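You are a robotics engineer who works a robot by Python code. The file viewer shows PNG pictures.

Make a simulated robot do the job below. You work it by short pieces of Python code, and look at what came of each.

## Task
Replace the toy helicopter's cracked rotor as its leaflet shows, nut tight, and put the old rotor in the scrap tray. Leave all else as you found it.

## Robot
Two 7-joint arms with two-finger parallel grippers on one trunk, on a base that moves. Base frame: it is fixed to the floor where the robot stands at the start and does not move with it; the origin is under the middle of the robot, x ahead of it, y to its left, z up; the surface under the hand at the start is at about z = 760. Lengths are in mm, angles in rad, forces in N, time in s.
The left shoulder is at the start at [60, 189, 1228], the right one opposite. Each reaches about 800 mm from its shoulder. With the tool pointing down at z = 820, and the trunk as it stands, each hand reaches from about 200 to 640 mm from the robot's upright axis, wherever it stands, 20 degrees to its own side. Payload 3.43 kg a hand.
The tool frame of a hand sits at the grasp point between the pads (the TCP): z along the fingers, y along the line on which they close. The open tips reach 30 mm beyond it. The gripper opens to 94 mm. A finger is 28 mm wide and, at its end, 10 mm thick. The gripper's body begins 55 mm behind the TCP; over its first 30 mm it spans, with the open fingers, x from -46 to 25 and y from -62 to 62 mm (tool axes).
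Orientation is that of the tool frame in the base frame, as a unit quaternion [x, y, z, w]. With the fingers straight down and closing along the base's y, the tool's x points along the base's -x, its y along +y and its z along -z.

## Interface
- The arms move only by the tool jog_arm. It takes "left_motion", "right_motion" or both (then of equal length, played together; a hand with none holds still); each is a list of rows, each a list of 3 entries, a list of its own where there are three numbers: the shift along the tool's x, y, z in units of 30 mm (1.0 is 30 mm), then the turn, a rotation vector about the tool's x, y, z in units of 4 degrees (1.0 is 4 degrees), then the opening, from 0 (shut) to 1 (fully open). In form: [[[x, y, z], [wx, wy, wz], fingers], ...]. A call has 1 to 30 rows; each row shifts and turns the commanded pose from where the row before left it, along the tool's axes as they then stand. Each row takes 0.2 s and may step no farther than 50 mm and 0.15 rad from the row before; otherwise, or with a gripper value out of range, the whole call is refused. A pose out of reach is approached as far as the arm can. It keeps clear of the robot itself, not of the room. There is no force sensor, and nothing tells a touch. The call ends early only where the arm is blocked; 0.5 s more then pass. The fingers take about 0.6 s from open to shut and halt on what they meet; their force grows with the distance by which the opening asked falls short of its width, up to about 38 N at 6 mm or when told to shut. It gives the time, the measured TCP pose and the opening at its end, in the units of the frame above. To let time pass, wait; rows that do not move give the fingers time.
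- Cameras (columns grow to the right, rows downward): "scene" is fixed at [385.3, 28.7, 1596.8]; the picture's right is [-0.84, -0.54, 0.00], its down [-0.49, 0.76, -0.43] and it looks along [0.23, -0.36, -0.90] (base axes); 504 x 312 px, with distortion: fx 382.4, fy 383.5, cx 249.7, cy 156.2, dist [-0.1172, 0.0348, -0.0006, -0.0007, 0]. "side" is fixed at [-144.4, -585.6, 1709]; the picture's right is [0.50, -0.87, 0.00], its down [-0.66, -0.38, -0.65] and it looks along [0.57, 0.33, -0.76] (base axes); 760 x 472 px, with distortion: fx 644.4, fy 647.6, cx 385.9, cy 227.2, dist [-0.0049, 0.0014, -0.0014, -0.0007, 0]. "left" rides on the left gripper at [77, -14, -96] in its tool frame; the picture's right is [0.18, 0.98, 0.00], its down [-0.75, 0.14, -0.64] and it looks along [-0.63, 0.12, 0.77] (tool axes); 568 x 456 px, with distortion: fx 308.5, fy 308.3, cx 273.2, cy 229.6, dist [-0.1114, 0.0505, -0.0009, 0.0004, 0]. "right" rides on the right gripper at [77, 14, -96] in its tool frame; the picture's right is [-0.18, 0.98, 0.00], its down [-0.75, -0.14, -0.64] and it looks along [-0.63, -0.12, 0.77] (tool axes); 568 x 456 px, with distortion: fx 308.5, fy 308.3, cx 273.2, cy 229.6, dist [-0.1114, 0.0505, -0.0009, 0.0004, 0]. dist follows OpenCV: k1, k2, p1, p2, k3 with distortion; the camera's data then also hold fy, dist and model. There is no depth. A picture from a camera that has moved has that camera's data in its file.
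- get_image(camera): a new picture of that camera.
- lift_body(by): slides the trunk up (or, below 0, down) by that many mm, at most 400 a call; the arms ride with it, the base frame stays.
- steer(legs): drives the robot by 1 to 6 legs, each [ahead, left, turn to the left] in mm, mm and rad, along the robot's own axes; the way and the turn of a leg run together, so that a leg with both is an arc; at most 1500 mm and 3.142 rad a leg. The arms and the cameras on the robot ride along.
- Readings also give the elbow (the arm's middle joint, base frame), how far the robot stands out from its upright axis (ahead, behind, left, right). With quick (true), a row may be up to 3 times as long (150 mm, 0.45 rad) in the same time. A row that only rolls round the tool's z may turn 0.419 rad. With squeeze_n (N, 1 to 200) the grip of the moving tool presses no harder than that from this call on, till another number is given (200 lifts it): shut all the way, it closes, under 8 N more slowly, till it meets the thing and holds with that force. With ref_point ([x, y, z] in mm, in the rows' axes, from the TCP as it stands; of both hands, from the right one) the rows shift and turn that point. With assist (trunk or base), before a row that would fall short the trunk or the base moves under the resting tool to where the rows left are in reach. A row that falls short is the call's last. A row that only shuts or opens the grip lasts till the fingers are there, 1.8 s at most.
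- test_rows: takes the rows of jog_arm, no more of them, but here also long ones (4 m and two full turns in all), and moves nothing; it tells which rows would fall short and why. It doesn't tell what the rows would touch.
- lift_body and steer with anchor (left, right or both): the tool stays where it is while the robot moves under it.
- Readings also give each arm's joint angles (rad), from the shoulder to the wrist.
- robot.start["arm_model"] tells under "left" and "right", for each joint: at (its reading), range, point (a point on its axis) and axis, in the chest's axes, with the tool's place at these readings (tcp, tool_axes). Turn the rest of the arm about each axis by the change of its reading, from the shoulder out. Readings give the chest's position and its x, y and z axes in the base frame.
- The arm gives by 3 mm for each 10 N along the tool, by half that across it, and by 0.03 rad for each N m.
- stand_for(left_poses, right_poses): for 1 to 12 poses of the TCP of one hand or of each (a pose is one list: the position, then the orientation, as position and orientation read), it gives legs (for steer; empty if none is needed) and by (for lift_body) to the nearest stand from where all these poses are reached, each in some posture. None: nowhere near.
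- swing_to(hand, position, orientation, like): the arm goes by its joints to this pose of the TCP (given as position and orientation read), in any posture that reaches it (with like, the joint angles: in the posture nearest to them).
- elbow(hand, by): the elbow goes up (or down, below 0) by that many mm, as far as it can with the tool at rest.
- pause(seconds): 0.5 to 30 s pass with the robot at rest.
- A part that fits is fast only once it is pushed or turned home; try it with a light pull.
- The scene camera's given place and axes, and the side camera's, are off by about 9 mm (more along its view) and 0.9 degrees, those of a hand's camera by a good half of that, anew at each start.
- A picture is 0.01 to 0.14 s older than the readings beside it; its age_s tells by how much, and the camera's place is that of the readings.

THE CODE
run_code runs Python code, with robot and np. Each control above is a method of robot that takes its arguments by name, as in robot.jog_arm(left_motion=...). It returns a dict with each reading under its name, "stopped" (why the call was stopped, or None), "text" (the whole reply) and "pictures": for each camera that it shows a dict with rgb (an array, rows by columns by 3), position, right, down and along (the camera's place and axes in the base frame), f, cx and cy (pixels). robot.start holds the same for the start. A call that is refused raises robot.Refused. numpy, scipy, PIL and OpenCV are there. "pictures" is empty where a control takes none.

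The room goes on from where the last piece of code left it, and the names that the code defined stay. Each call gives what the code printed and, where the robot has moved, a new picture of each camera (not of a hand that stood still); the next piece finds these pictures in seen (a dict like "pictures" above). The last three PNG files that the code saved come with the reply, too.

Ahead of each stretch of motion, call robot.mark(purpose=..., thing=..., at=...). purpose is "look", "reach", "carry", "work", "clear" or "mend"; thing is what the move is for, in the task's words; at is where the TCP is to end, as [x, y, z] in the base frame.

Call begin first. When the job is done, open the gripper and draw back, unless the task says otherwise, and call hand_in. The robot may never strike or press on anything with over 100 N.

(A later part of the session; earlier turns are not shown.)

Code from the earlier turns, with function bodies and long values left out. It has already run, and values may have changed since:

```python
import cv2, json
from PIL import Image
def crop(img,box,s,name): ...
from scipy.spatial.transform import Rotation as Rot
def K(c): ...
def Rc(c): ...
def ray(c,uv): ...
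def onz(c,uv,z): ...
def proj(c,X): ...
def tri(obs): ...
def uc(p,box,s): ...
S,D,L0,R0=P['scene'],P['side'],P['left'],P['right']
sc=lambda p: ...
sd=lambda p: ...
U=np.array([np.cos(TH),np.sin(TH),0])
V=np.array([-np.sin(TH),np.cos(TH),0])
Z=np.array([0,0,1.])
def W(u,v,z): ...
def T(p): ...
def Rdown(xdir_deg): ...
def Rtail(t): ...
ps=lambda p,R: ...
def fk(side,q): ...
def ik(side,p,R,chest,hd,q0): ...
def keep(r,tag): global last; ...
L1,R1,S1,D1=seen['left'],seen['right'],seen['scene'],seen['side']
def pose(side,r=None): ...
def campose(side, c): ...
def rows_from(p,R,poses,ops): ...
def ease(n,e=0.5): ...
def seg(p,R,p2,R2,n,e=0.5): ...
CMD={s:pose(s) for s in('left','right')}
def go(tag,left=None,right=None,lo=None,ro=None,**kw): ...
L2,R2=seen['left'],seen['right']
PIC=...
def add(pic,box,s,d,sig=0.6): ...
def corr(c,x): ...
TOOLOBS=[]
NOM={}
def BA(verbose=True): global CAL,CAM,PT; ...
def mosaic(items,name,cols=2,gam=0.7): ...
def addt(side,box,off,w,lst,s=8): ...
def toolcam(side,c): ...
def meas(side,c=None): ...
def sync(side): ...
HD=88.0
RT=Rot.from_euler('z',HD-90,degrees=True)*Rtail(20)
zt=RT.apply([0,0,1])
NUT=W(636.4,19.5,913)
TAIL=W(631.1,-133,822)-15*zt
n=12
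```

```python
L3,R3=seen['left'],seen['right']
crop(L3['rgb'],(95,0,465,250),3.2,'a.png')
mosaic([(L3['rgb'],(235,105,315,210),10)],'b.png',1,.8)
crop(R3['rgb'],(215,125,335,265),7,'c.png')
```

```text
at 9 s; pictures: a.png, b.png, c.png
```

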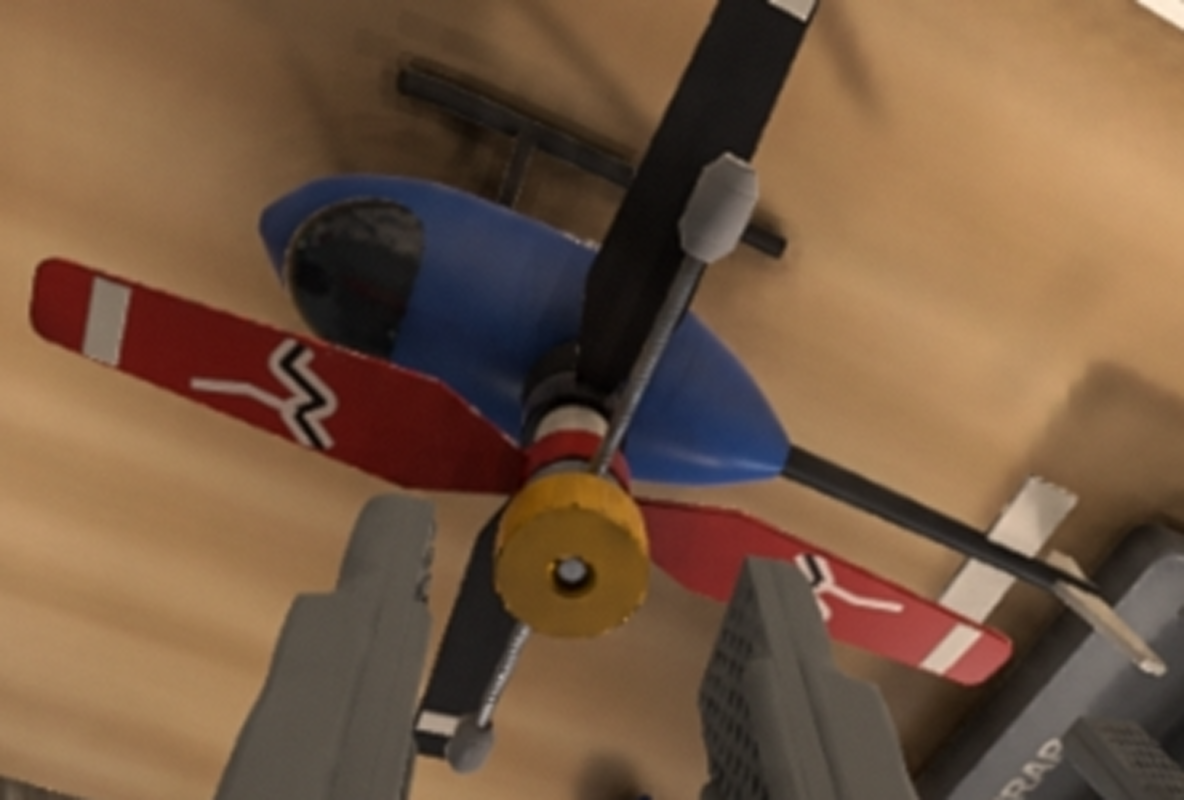

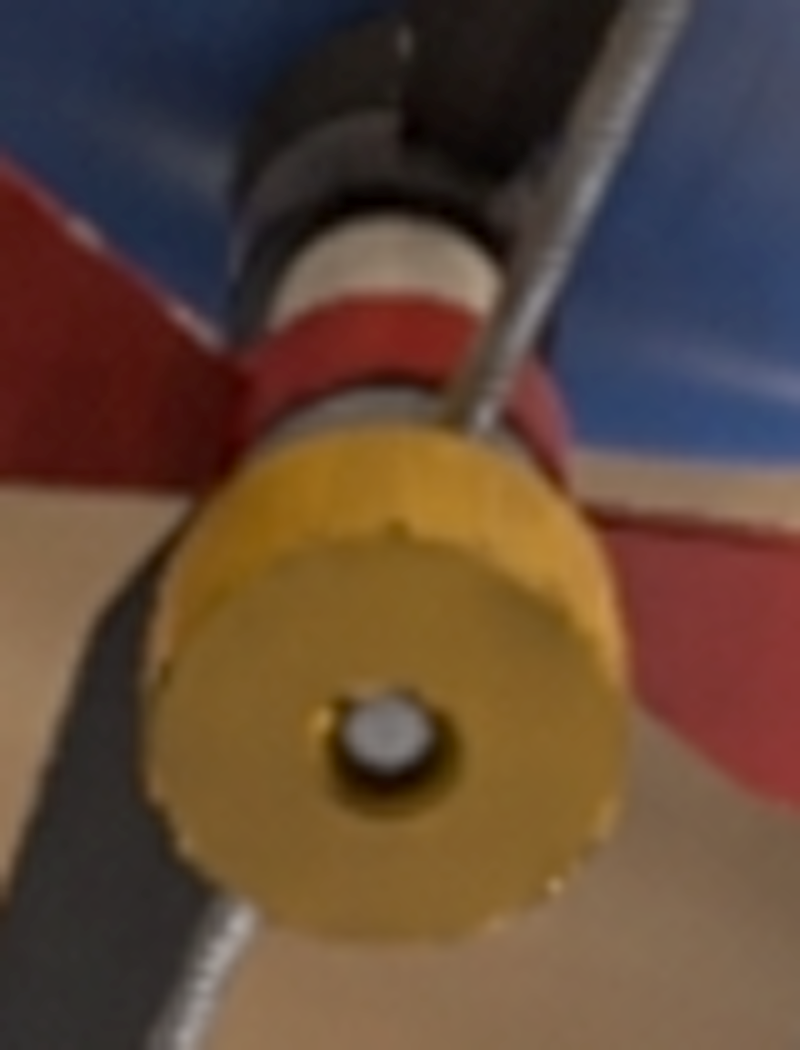

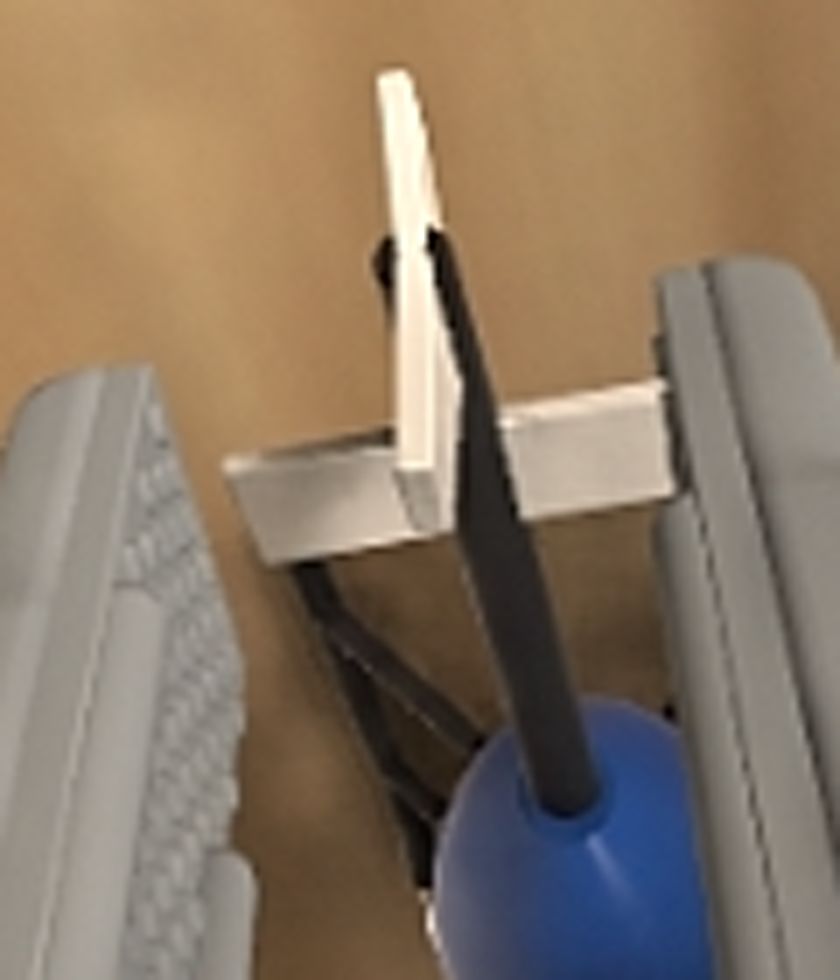

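```python
PIC['L3']=('left',L3);PIC['R3']=('right',R3)
add('L3',(95,0),3.2,dict(rn=(107,321),crn=(192,386),ff=(718,208),fn=(469,746),bn=(438,724,1.5),rt=(950,650),crt=(901,607),sfr=(1079,496),sff=(1035,477),boom=(1098,590,1.2),skrf=(785,247),fintop=(1163,668,1.5)))
add('L3',(235,105),10,dict(nut=(388,744)))
add('R3',(215,125),7,dict(sfr=(225,466),sff=(270,565),boom=(408,252,1),fintop=(414,466,1)))
BA()
def calc(side,c): return corr(c,CAL[side])
def circle(c0,r,R=None,n=60):
    a=np.linspace(0,2*np.pi,n);pts_=np.stack([r*np.cos(a),r*np.sin(a),0*a],1)
    if R is not None: pts_=R.apply(pts_)
    return c0+pts_
def overlay(img,cam,box,s,curves,gam=.8):
    x0,y0,x1,y1=box
    c=cv2.resize(img[y0:y1,x0:x1],None,fx=s,fy=s,interpolation=cv2.INTER_CUBIC)
    c=(255*(c/255.)**gam).astype(np.uint8).copy()
    for X,col in curves:
        uv=(proj(cam,X)-[x0,y0]+.5)*s-.5
        if len(uv)==1: cv2.drawMarker(c,tuple(int(round(a)) for a in uv[0]),col,cv2.MARKER_CROSS,12,1)
        else: cv2.polylines(c,[np.round(uv*16).astype(np.int32)],False,col,1,cv2.LINE_AA,4)
    return c
NUT=PT['nut'].copy();ax=lambda z:np.r_[NUT[:2],z]
cur=[(circle(NUT,12),(0,255,0)),(circle(ax(NUT[2]-14),12),(0,255,255)),(circle(ax(NUT[2]-23),11),(255,255,0)),(circle(ax(NUT[2]-33),11),(255,255,0)),(circle(NUT,3),(0,255,0))]
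a=overlay(L3['rgb'],CAM['L3'],(235,105,315,210),7,cur);b=overlay(L1['rgb'],CAM['L1'],(315,140,395,245),7,cur)
Image.fromarray(np.hstack([a,b])).save('a.png')
```

```text
left [-0.22 -1.9  -5.94] [6.99 2.44 5.81] +- [0.36 0.41 0.45]
right [-1.78 -2.75 -6.81] [-3.43  0.49 -5.76] +- [0.49 0.54 0.44]
scene [1.02 0.07 1.86] [ 2.89  2.   -9.99] +- [3.8  3.57 3.22]
side [ 2.66 -3.99  2.79] [ 3.97 -9.36  5.56] +- [4.83 5.06 3.22]
bf [722.47  17.5  855.81] [0.7 0.6 1. ]
bn [549.34  22.87 855.67] [0.41 0.43 0.77]
bolt [ 559.97 -435.    763.11] [1.09 1.33 2.05]
boom [ 632.51 -137.    821.88] [0.59 0.63 0.89]
crn [633.    90.1  887.22] [0.45 0.55 0.76]
crt [638.17 -50.33 886.76] [0.38 0.44 0.63]
ff [692.32  18.87 895.98] [0.37 0.49 0.94]
fintop [ 632.63 -146.55  851.93] [0.6  0.71 0.79]
fn [579.09  21.38 895.85] [0.37 0.39 0.61]
hub [ 718.68 -451.65  767.88] [1.54 1.48 2.07]
nsA [ 719.63 -364.21  763.45] [1.77 1.18 2.29]
nsB [ 716.92 -539.04  766.15] [2.08 1.91 3.1 ]
nut [636.04  20.13 913.74] [0.37 0.42 0.65]
ring [ 610.87 -354.95  771.08] [1.31 1.06 2.02]
rn [638.59 106.26 885.59] [0.45 0.58 0.76]
rt [632.48 -66.34 885.8 ] [0.39 0.44 0.64]
sff [655.7  -98.61 822.97] [0.43 0.47 0.65]
sfr [ 655.55 -113.7   821.82] [0.44 0.46 0.65]
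skfn [601.13  82.82 767.99] [1.26 1.   2.85]
skrf [671.04 -29.08 760.94] [0.6  0.65 1.31]
skrn [599.29 -27.01 761.51] [0.61 0.54 1.11]
snf [610.05 -97.37 822.29] [0.46 0.5  0.85]
snr [ 610.11 -112.91  822.39] [0.45 0.48 0.81]
  big L1 nut [ 3.09 -0.02]
at 9 s; pictures: a.png
```

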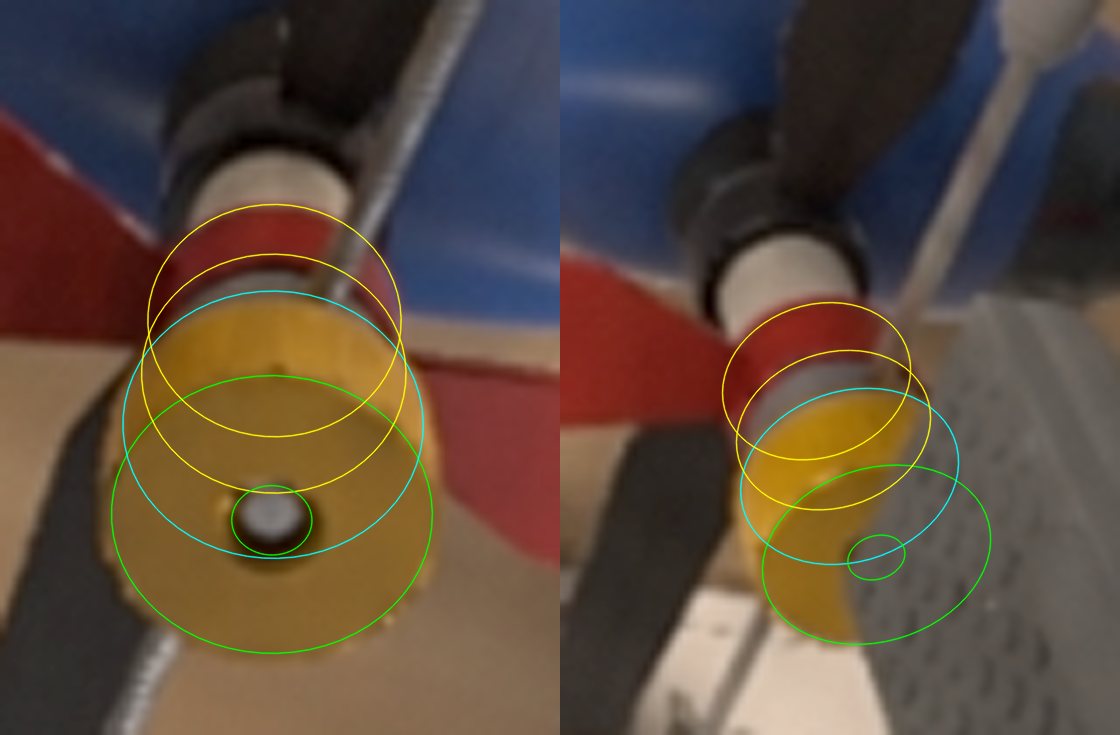

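```python
for s in('left','right'): sync(s)
NUT=W(636.0,20.1,913.7)
TAIL=W(632.0,-133,822)-15*zt
GZ=933.0
robot.mark(purpose='reach',thing="helicopter's tail (to steady it) and nut",at=TAIL.tolist())
r=go('in3',left=seg(*CMD['left'],ax(GZ)*[0,0,1]+NUT*[1,1,0],Rdown(10),5,1),right=seg(*CMD['right'],TAIL,RT,5,1),lo=np.linspace(.47,.42,5),ro=np.linspace(.33,.2,5))
```

```text
in3 t 10.6 stopped None
  left [635.28  18.81 934.2 ] w 39.9 q [-0.175, 0.728, 0.431, 1.6, 0.003, 0.382, -2.798]
  right [ 633.21 -137.2   835.4 ] w 18.7 q [-0.208, 0.834, 0.932, 1.009, 0.911, 0.433, -2.173]
   err left [-0.72 -1.29  1.2 ] [-1.41 -2.45  2.27] mrad
   err right [ 1.39  0.92 -0.7 ] [-0.07  0.1  -1.79] mrad
at 11 s; pictures: scene, right, left, side
```

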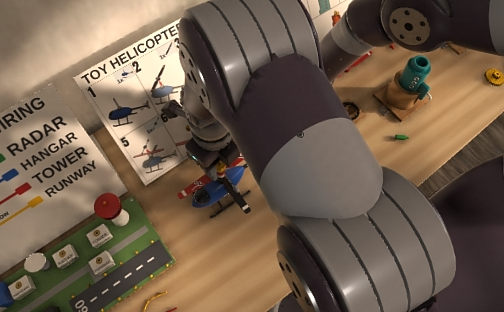

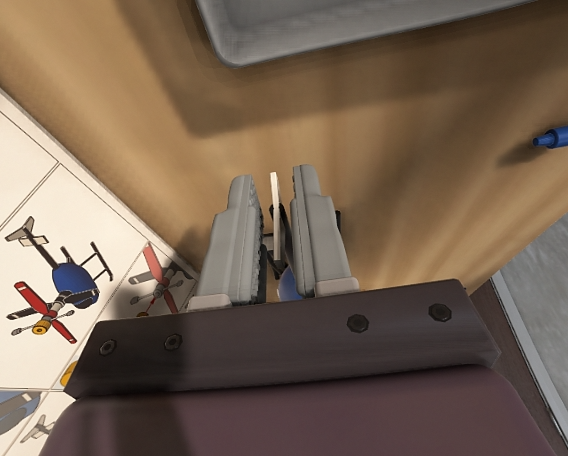

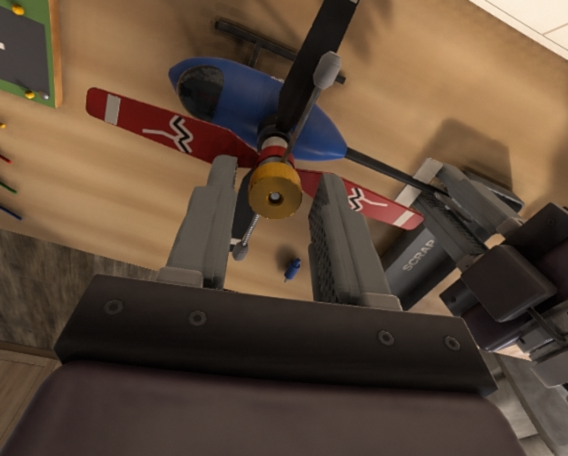

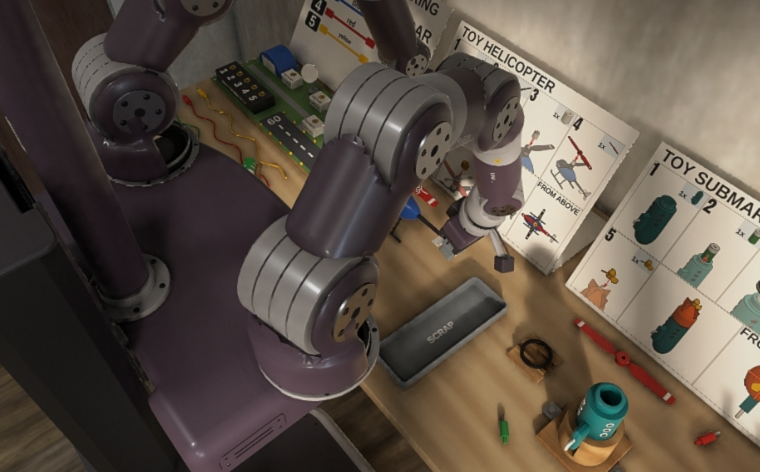

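```python
L4,R4=seen['left'],seen['right']
def TC(side): return corr(NOM[side],CAL[side])
print(T(toolcam('left',L4)[0]),T(toolcam('right',R4)[0]))
cur=[(circle(np.array([0,0,20.]),12.5),(0,255,0)),(circle(np.array([0,0,32.5]),12.5),(0,255,255)),(np.array([0,0,20.]),(0,255,0))]
a=overlay(L4['rgb'],TC('left'),(225,135,335,235),8,cur)
Image.fromarray(a).save('a.png')
cur=[(np.array([[14,0,z] for z in(30,-10)]),(0,255,0)),(np.array([[x,0,30] for x in(14,-14)]),(0,255,255)),(np.array([4.,0,13.5]),(255,0,0))]
Image.fromarray(overlay(R4['rgb'],TC('right'),(225,155,335,305),6,cur)).save('b.png')
```

```text
[635.78  19.82 933.03] [ 633.48 -136.88  836.06]
at 11 s; pictures: a.png, b.png
```

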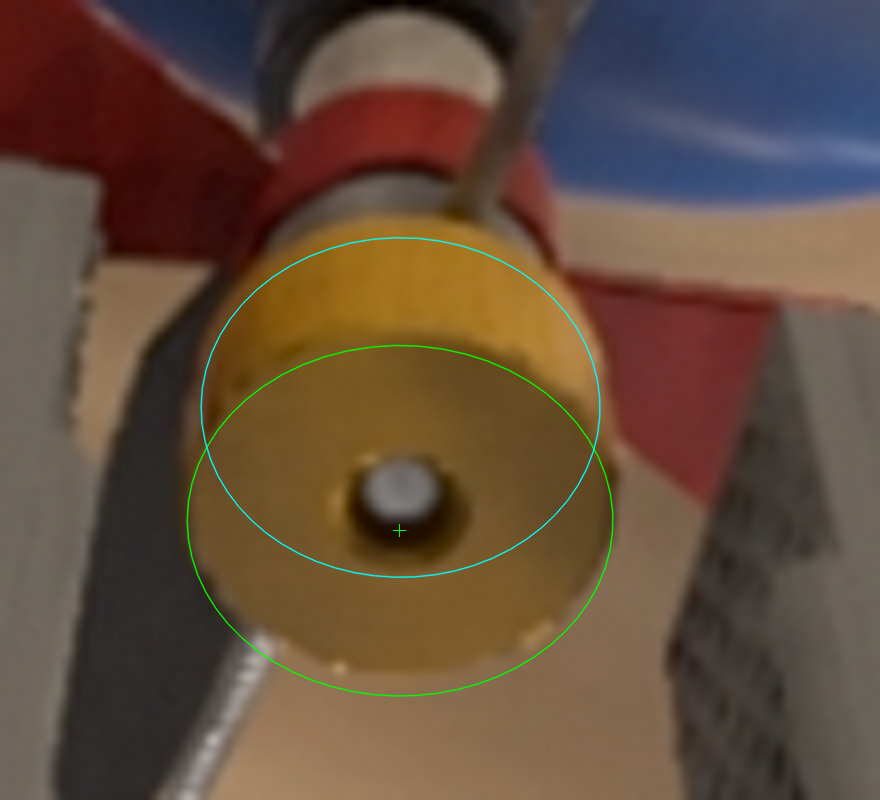

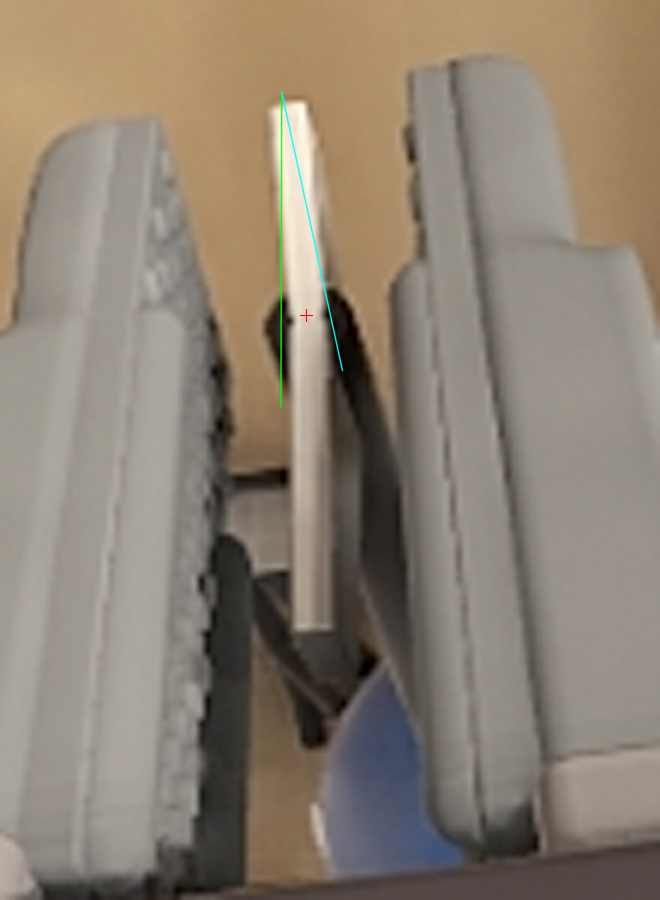

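```python
crop(L4['rgb'],(80,10,440,270),3.3,'a.png')
```

```text
at 11 s; pictures: a.png
```

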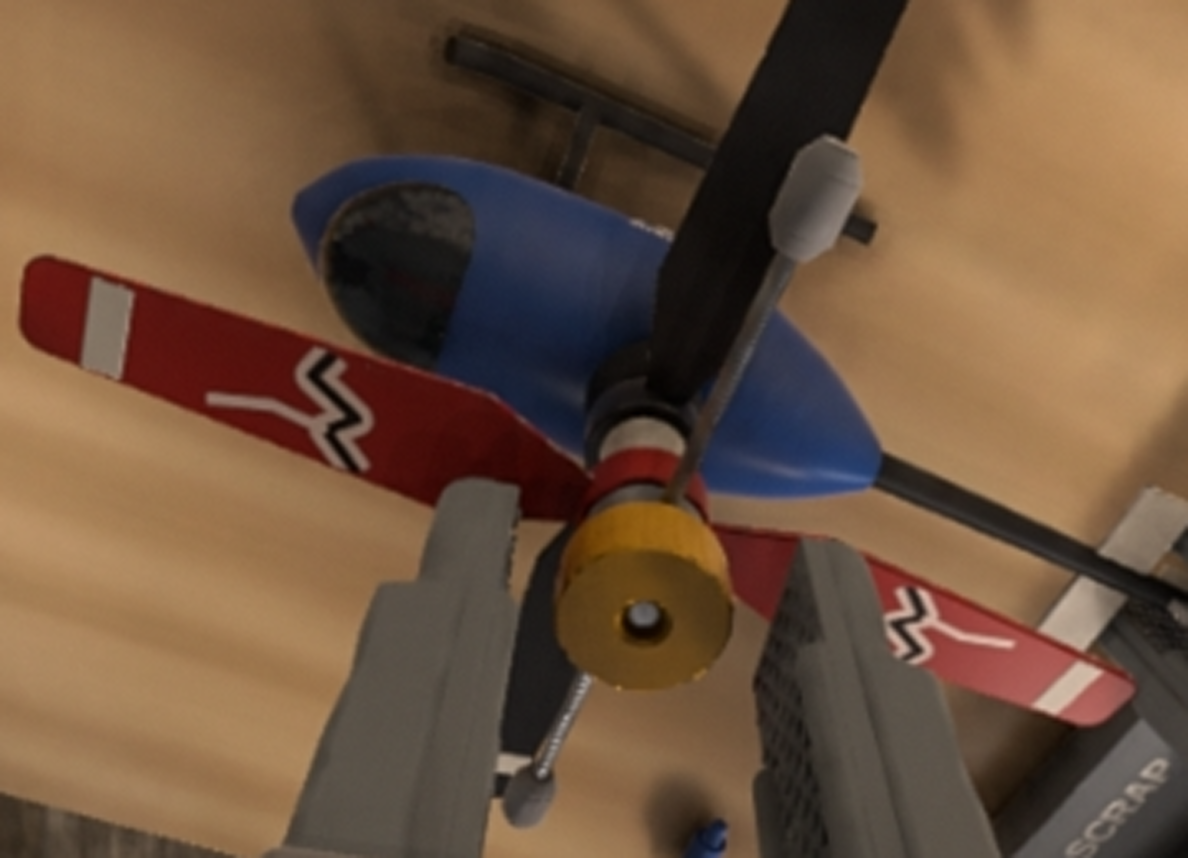

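```python
PIC['L4']=('left',L4)
add('L4',(80,10),3.3,dict(rn=(107,327),crn=(207,399),ff=(814,198),fn=(528,794),rt=(1068,689),crt=(1014,646),sff=(1150,486),skrf=(875,233)))
add('L4',(225,135),8,dict(nut=(402,508)))
BA(False)
def intool(side,pic,X):
    c=CAM[pic];t=TC(side)
    return Rc(t).T@(Rc(c)@(X-c['position']))+t['position']
for p_ in('L3','L4'): print(p_,intool('left',p_,PT['nut']))
print(T(PT['nut']),CAL['left'])
print([T((PT[a]+PT[b])/2) for a,b in(('fn','ff'),('rn','rt'),('bn','bf'),('crn','crt'))])
```

```text
L3 [-0.81 -0.44 40.88]
L4 [ 1.31 -0.2  20.39]
[636.24  20.04 913.41] [-0.26 -1.89 -5.92  0.01  0.    0.01]
[array([635.98,  20.15, 895.39]), array([635.85,  19.9 , 885.21]), array([636.14,  20.17, 855.35]), array([635.84,  19.92, 886.55])]
at 11 s; pictures: none, as the robot has not moved
```

```python
robot.mark(purpose='work',thing="hold the helicopter's tail, loosen the nut",at=(NUT*[1,1,0]+Z*GZ).tolist())
r=go('holdtail',right=[CMD['right']],ro=0.0,squeeze_n=25)
def roll(side,deg,step=20,rise=0):
    # deg>0: counter-clockwise seen from above
    p,R=CMD[side];n=int(np.ceil(abs(deg)/step))
    return [(p+Z*rise*k/n,R*Rot.from_rotvec([0,0,-np.radians(deg)*k/n])) for k in range(1,n+1)]
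p,R=CMD['left'];p=p+R.apply([1.1,-0.1,0])
path=[(p,R),(p,R)]+[(p,R*Rot.from_rotvec([0,0,-np.radians(a)])) for a in(5,13,25,40,55,70,85,100)]
def clean(rows):
    return [[[0. if abs(v)<1e-7 else v for v in a],[0. if abs(v)<1e-7 else v for v in b],o] for a,b,o in rows]
_rf=rows_from
rows_from=lambda *a:clean(_rf(*a))
r=go('loosen1',left=path,lo=[.36]+[0]*9)
```

```text
holdtail t 11.4 stopped None
  left [635.24  18.91 934.2 ] w 39.9 q [-0.175, 0.728, 0.431, 1.6, 0.003, 0.382, -2.798]
  right [ 631.09 -136.06  835.5 ] w 6.6 q [-0.208, 0.831, 0.937, 1.012, 0.913, 0.428, -2.176]
   err right [-0.73  2.07 -0.6 ] [-5.78 -1.05 -0.34] mrad
loosen1 t 14.0 stopped None
  left [639.22  19.08 935.5 ] w 24.3 q [-0.173, 0.726, 0.44, 1.58, 0.003, 0.393, -1.051]
  right [ 631.37 -135.64  836.  ] w 6.5 q [-0.209, 0.829, 0.935, 1.012, 0.913, 0.428, -2.175]
   err left [ 2.16 -1.31  2.5 ] [-1.69 -3.63  5.66] mrad
at 14 s; pictures: scene, right, left, side
```

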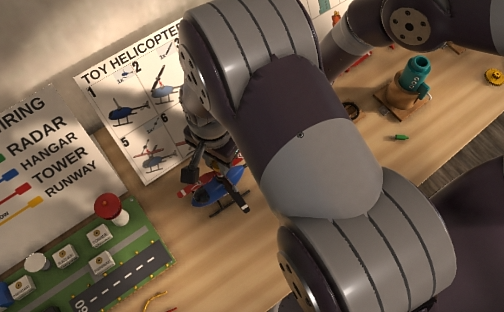

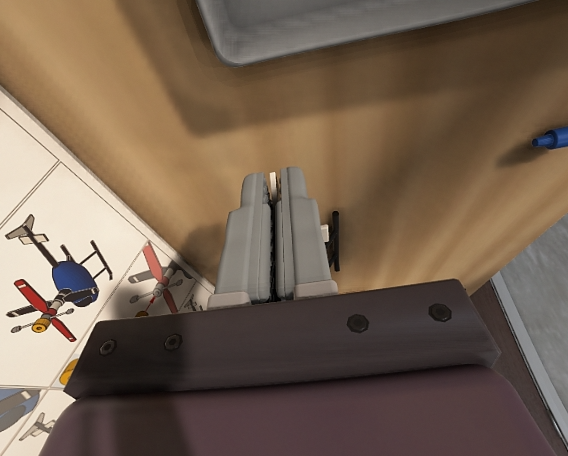

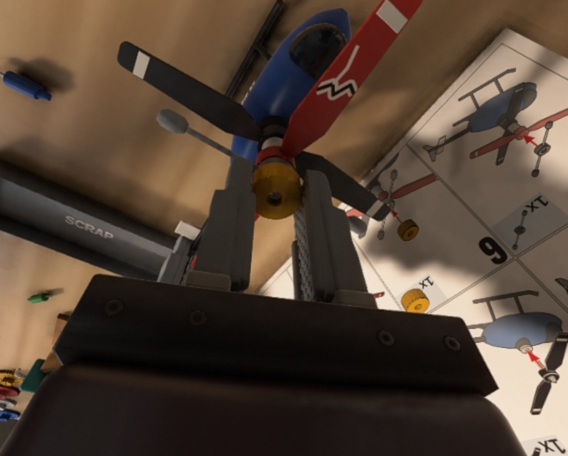

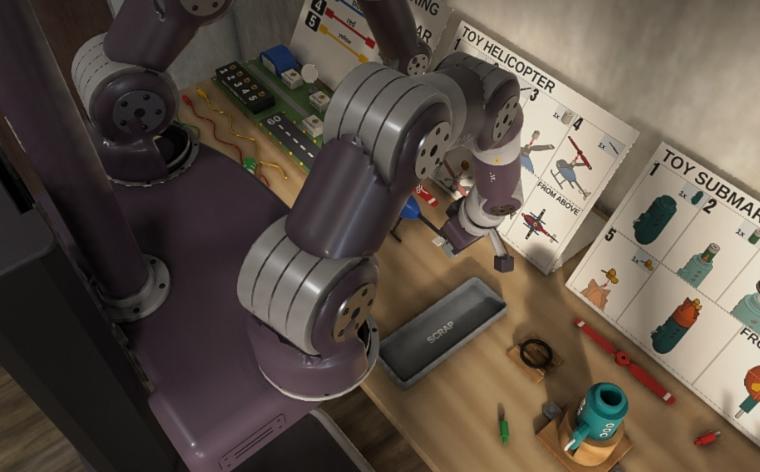

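```python
L5=seen['left']
print(T(toolcam('left',L5)[0]))
c5=calc('left',L5)
cur=[(PT[k],(0,255,0)) for k in('bn','fn','rn','crn','bf','ff','snr','snf','skfn','nut')]
Image.fromarray(overlay(L5['rgb'],c5,(100,0,420,260),3.5,cur)).save('a.png')
cur=[(circle(np.array([0,0,20.4]),12.6),(0,255,0)),(np.array([0,0,20.4]),(0,255,0))]
Image.fromarray(np.hstack([overlay(x['rgb'],TC('left'),(240,115,315,230),7.5,cur,.65) for x in(L4,L5)])).save('b.png')
```

```text
[637.42  19.2  935.12]
at 14 s; pictures: a.png, b.png
```

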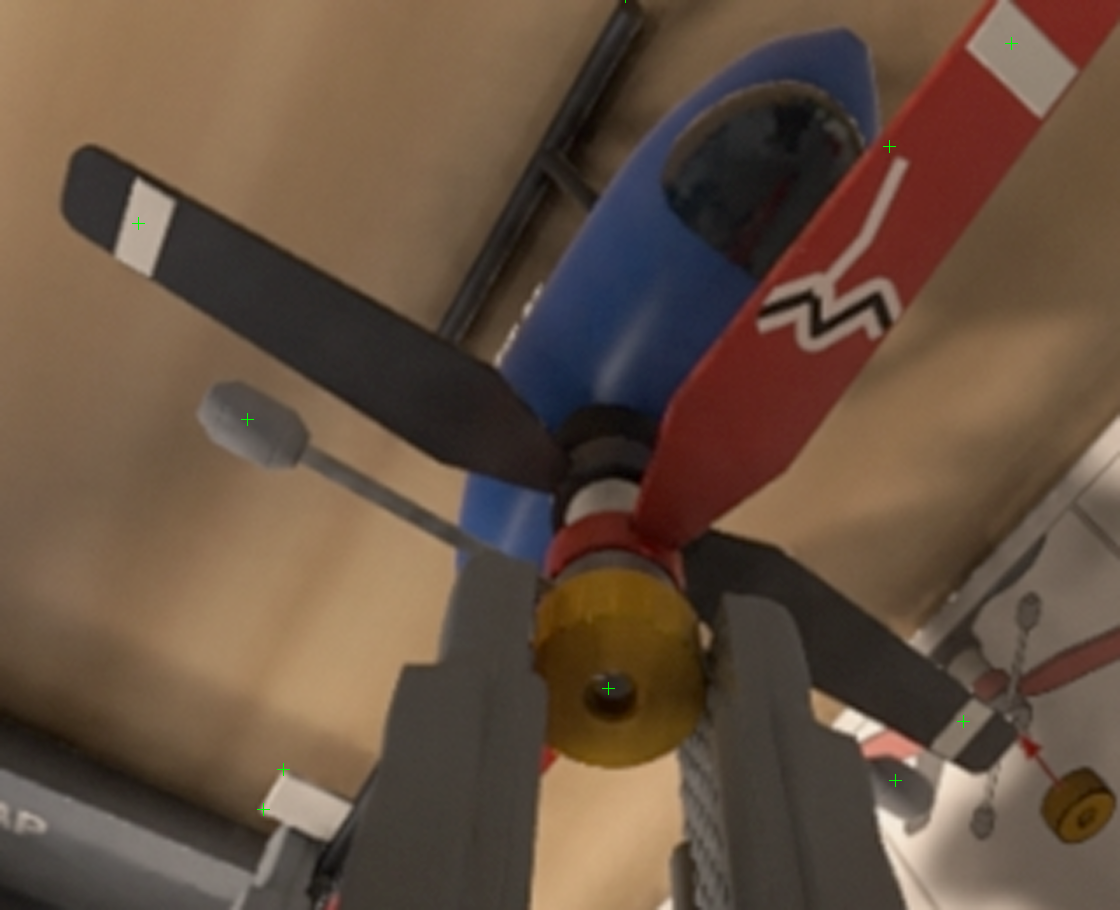

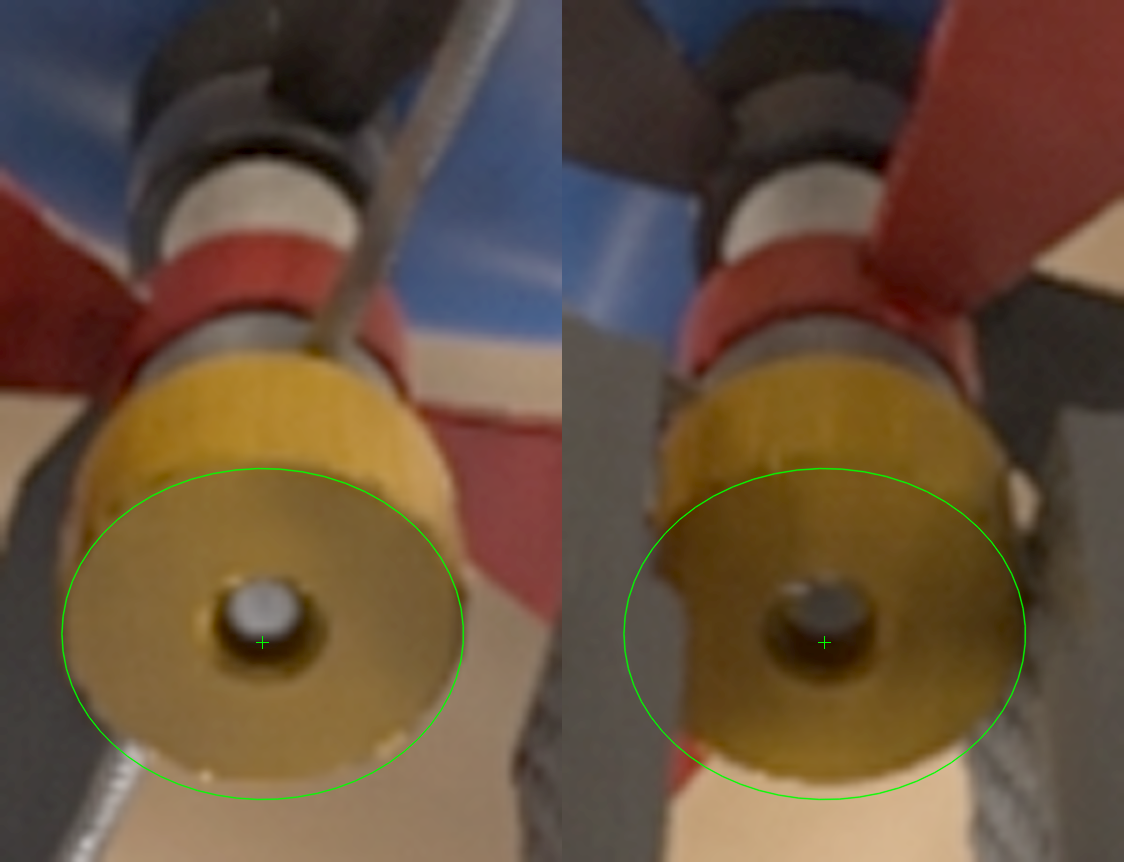

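```python
def rollpath(side,deg,step=22):
    p,R=CMD[side];n=int(np.ceil(abs(deg)/step*1.15))
    return [(p,R*Rot.from_rotvec([0,0,-np.radians(deg)*s])) for s in ease(n,.3)]
r=go('loosen2',left=rollpath('left',222))
L6=seen['left'];print(T(toolcam('left',L6)[0]))
cur=[(circle(np.array([0,0,22]),12.7),(0,255,0)),(np.array([0,0,22]),(0,255,0))]
Image.fromarray(np.hstack([overlay(x['rgb'],TC('left'),(240,115,315,230),7.5,cur,.65) for x in(L4,L6)])).save('b.png')
```

```text
loosen2 t 16.9 stopped None
  left [636.36  20.8  935.5 ] w 24.3 q [-0.173, 0.709, 0.466, 1.569, 0.002, 0.394, 2.829]
  right [ 631.5  -136.02  835.4 ] w 6.5 q [-0.208, 0.831, 0.937, 1.009, 0.916, 0.429, -2.178]
   err left [-0.7   0.41  2.5 ] [-0.14 -2.    8.01] mrad
[637.42  19.2  935.12]
at 17 s; pictures: scene, left, side, b.png
```

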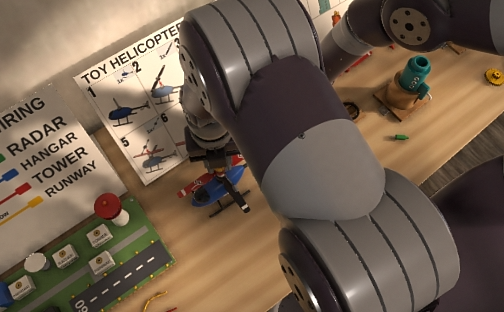

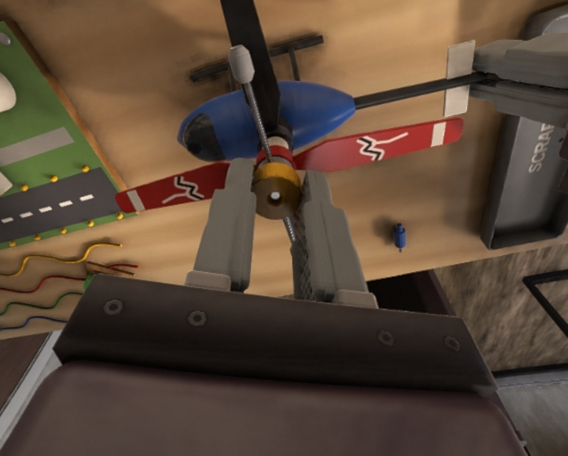

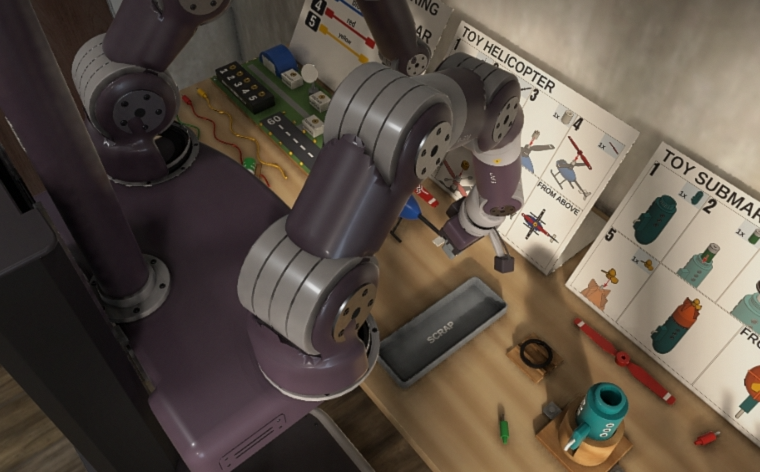

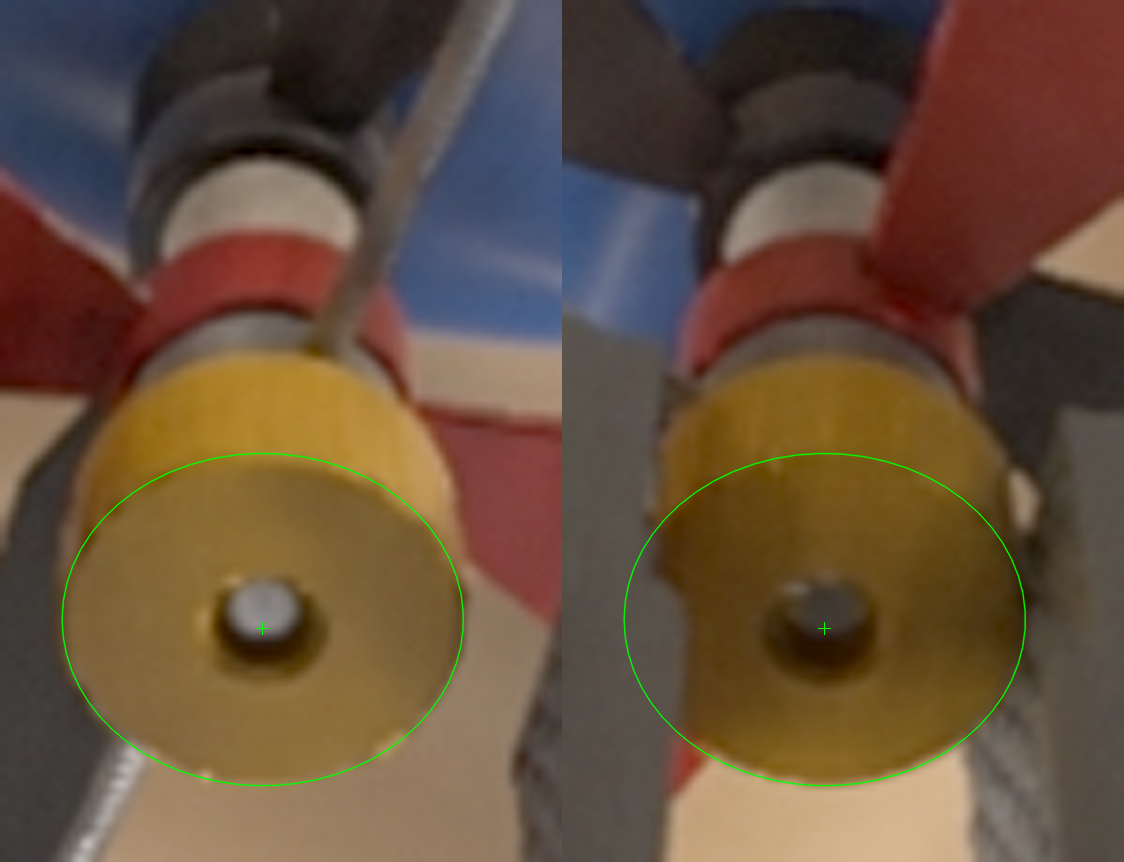

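```python
L6=seen['left'];print(T(toolcam('left',L6)[0]))
Image.fromarray(np.hstack([overlay(x['rgb'],TC('left'),(240,115,315,230),7.5,[],.65) for x in(L4,L6)])).save('b.png')
c6=calc('left',L6)
cur=[(PT[k],(0,255,0)) for k in('bn','fn','rn','crn','crt','rt','bf','ff','snr','snf','sfr','sff','skrf','nut')]
Image.fromarray(overlay(L6['rgb'],c6,(100,20,500,260),3,cur)).save('a.png')
```

```text
[637.21  20.41 936.03]
at 17 s; pictures: b.png, a.png
```

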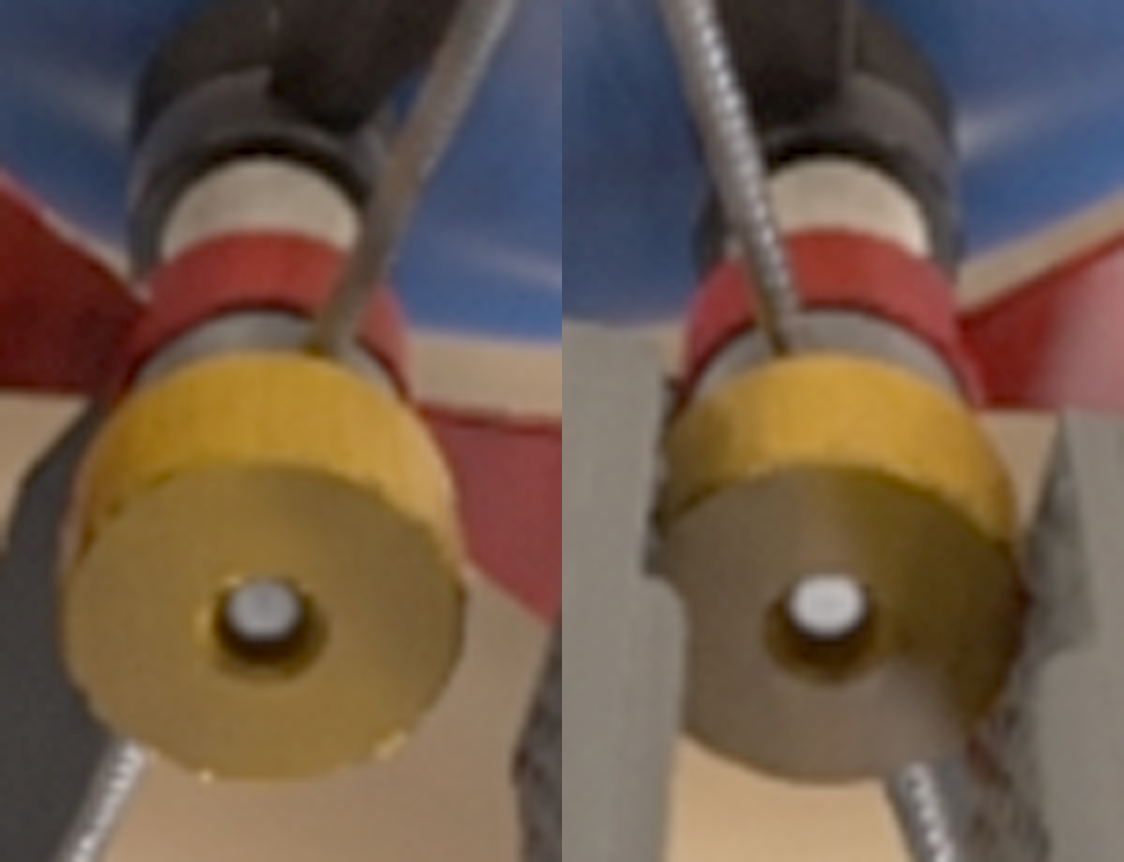

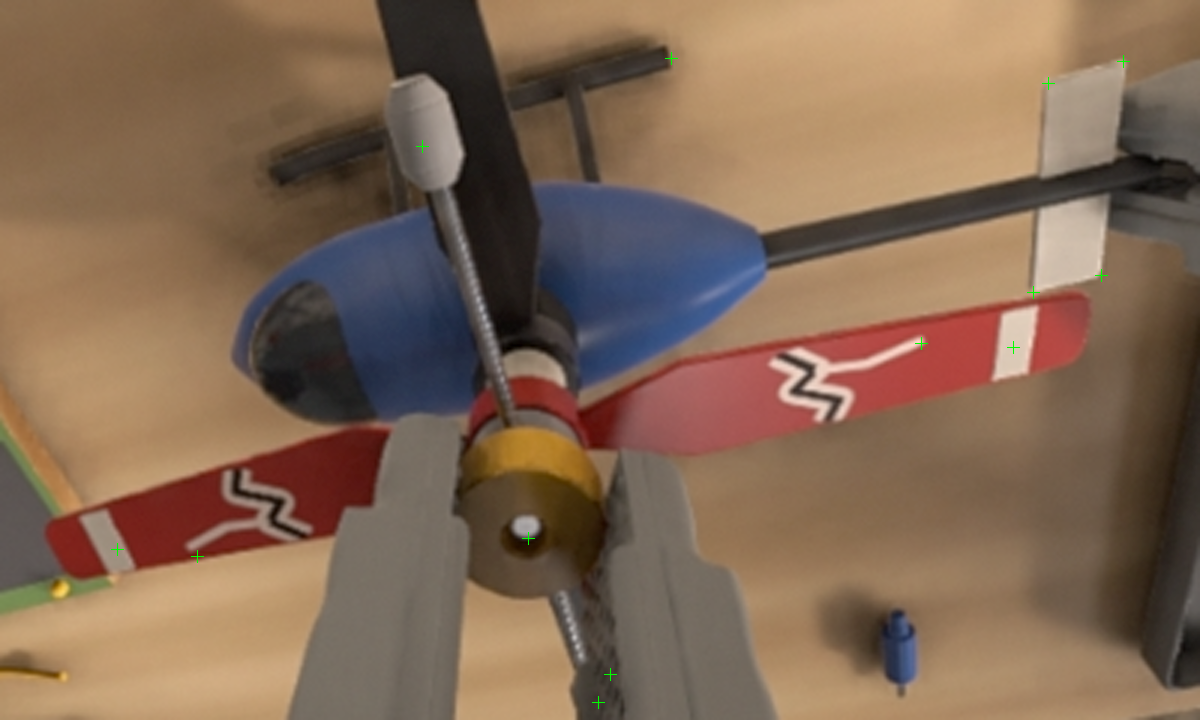

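```python
p,R=CMD['left']
r=go('pull1',left=seg(p,R,p+Z*4,R,3,1))
def shot(side):
    return robot.get_image(camera=side)
x=shot('left');print(x.keys(),x['pictures'].keys() if 'pictures' in x else '')
L7=x['pictures']['left'];print(T(toolcam('left',L7)[0]))
Image.fromarray(np.hstack([overlay(x['rgb'],TC('left'),(240,115,315,230),7.5,[],.65) for x in(L6,L7)])).save('b.png')
```

```text
pull1 t 17.6 stopped None
  left [637.98  20.75 935.4 ] w 24.3 q [-0.173, 0.705, 0.466, 1.573, -0.003, 0.396, 2.833]
  right [ 633.21 -137.2   836.5 ] w 6.5 q [-0.208, 0.827, 0.939, 1.009, 0.916, 0.431, -2.182]
   err left [ 0.91  0.36 -1.6 ] [-0.    0.    8.01] mrad
dict_keys(['stopped', 'text', 'taken', 'pictures']) dict_keys(['left'])
[636.87  21.47 935.98]
at 18 s; pictures: scene, side, b.png
```

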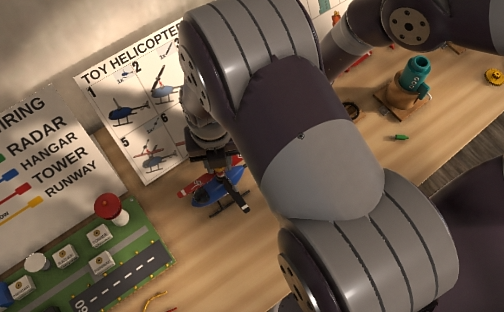

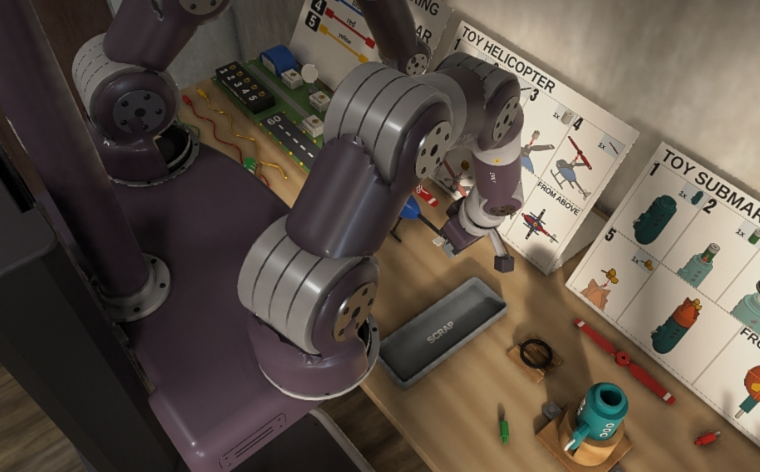

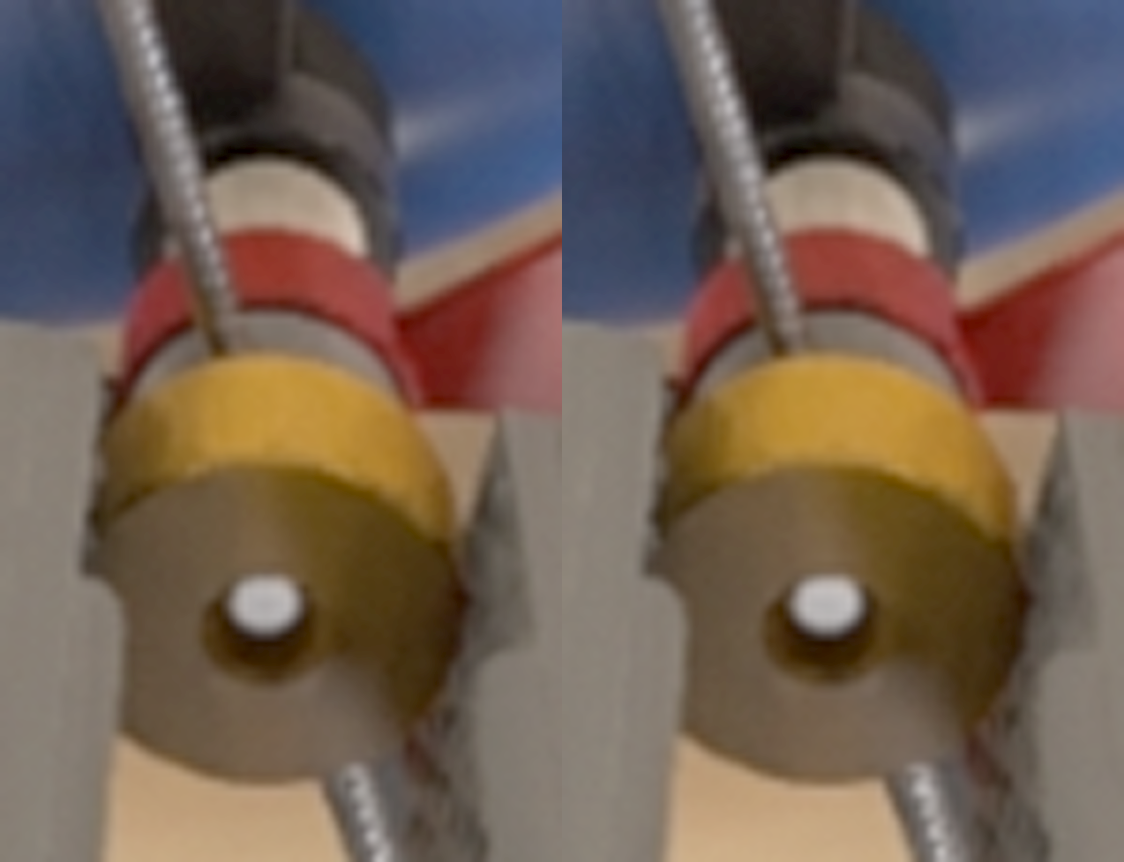

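```python
def pic(side): return robot.get_image(camera=side)['pictures'][side]
robot.mark(purpose='work',thing="unscrew the nut",at=(NUT*[1,1,0]+Z*935).tolist())
p,R=CMD['left'];p=p-Z*3
def rp(p,R,deg,step=23.5):
    n=int(np.ceil(abs(deg)/step*1.1))
    return [(p,R*Rot.from_rotvec([0,0,-np.radians(deg)*s])) for s in ease(n,.2)]
path=[(p,R),(p,R)]+rp(p,R,-322)
r=go('back1',left=path,lo=[0,.38]+[.38]*(len(path)-2))
L8=pic('left');print(T(toolcam('left',L8)[0]))
Image.fromarray(np.hstack([overlay(x['rgb'],TC('left'),(240,115,315,230),7.5,[],.65) for x in(L4,L8)])).save('b.png')
```

```text
back1 t 22.0 stopped None
  left [637.87  19.86 934.8 ] w 36.3 q [-0.169, 0.691, 0.504, 1.539, 0.009, 0.401, -2.808]
  right [ 633.09 -137.14  836.2 ] w 6.5 q [-0.209, 0.831, 0.937, 1.011, 0.915, 0.429, -2.176]
   err left [ 0.81 -0.53  0.8 ] [-5.8  -1.55 -1.72] mrad
[637.    20.32 935.06]
at 22 s; pictures: scene, left, side, b.png
```

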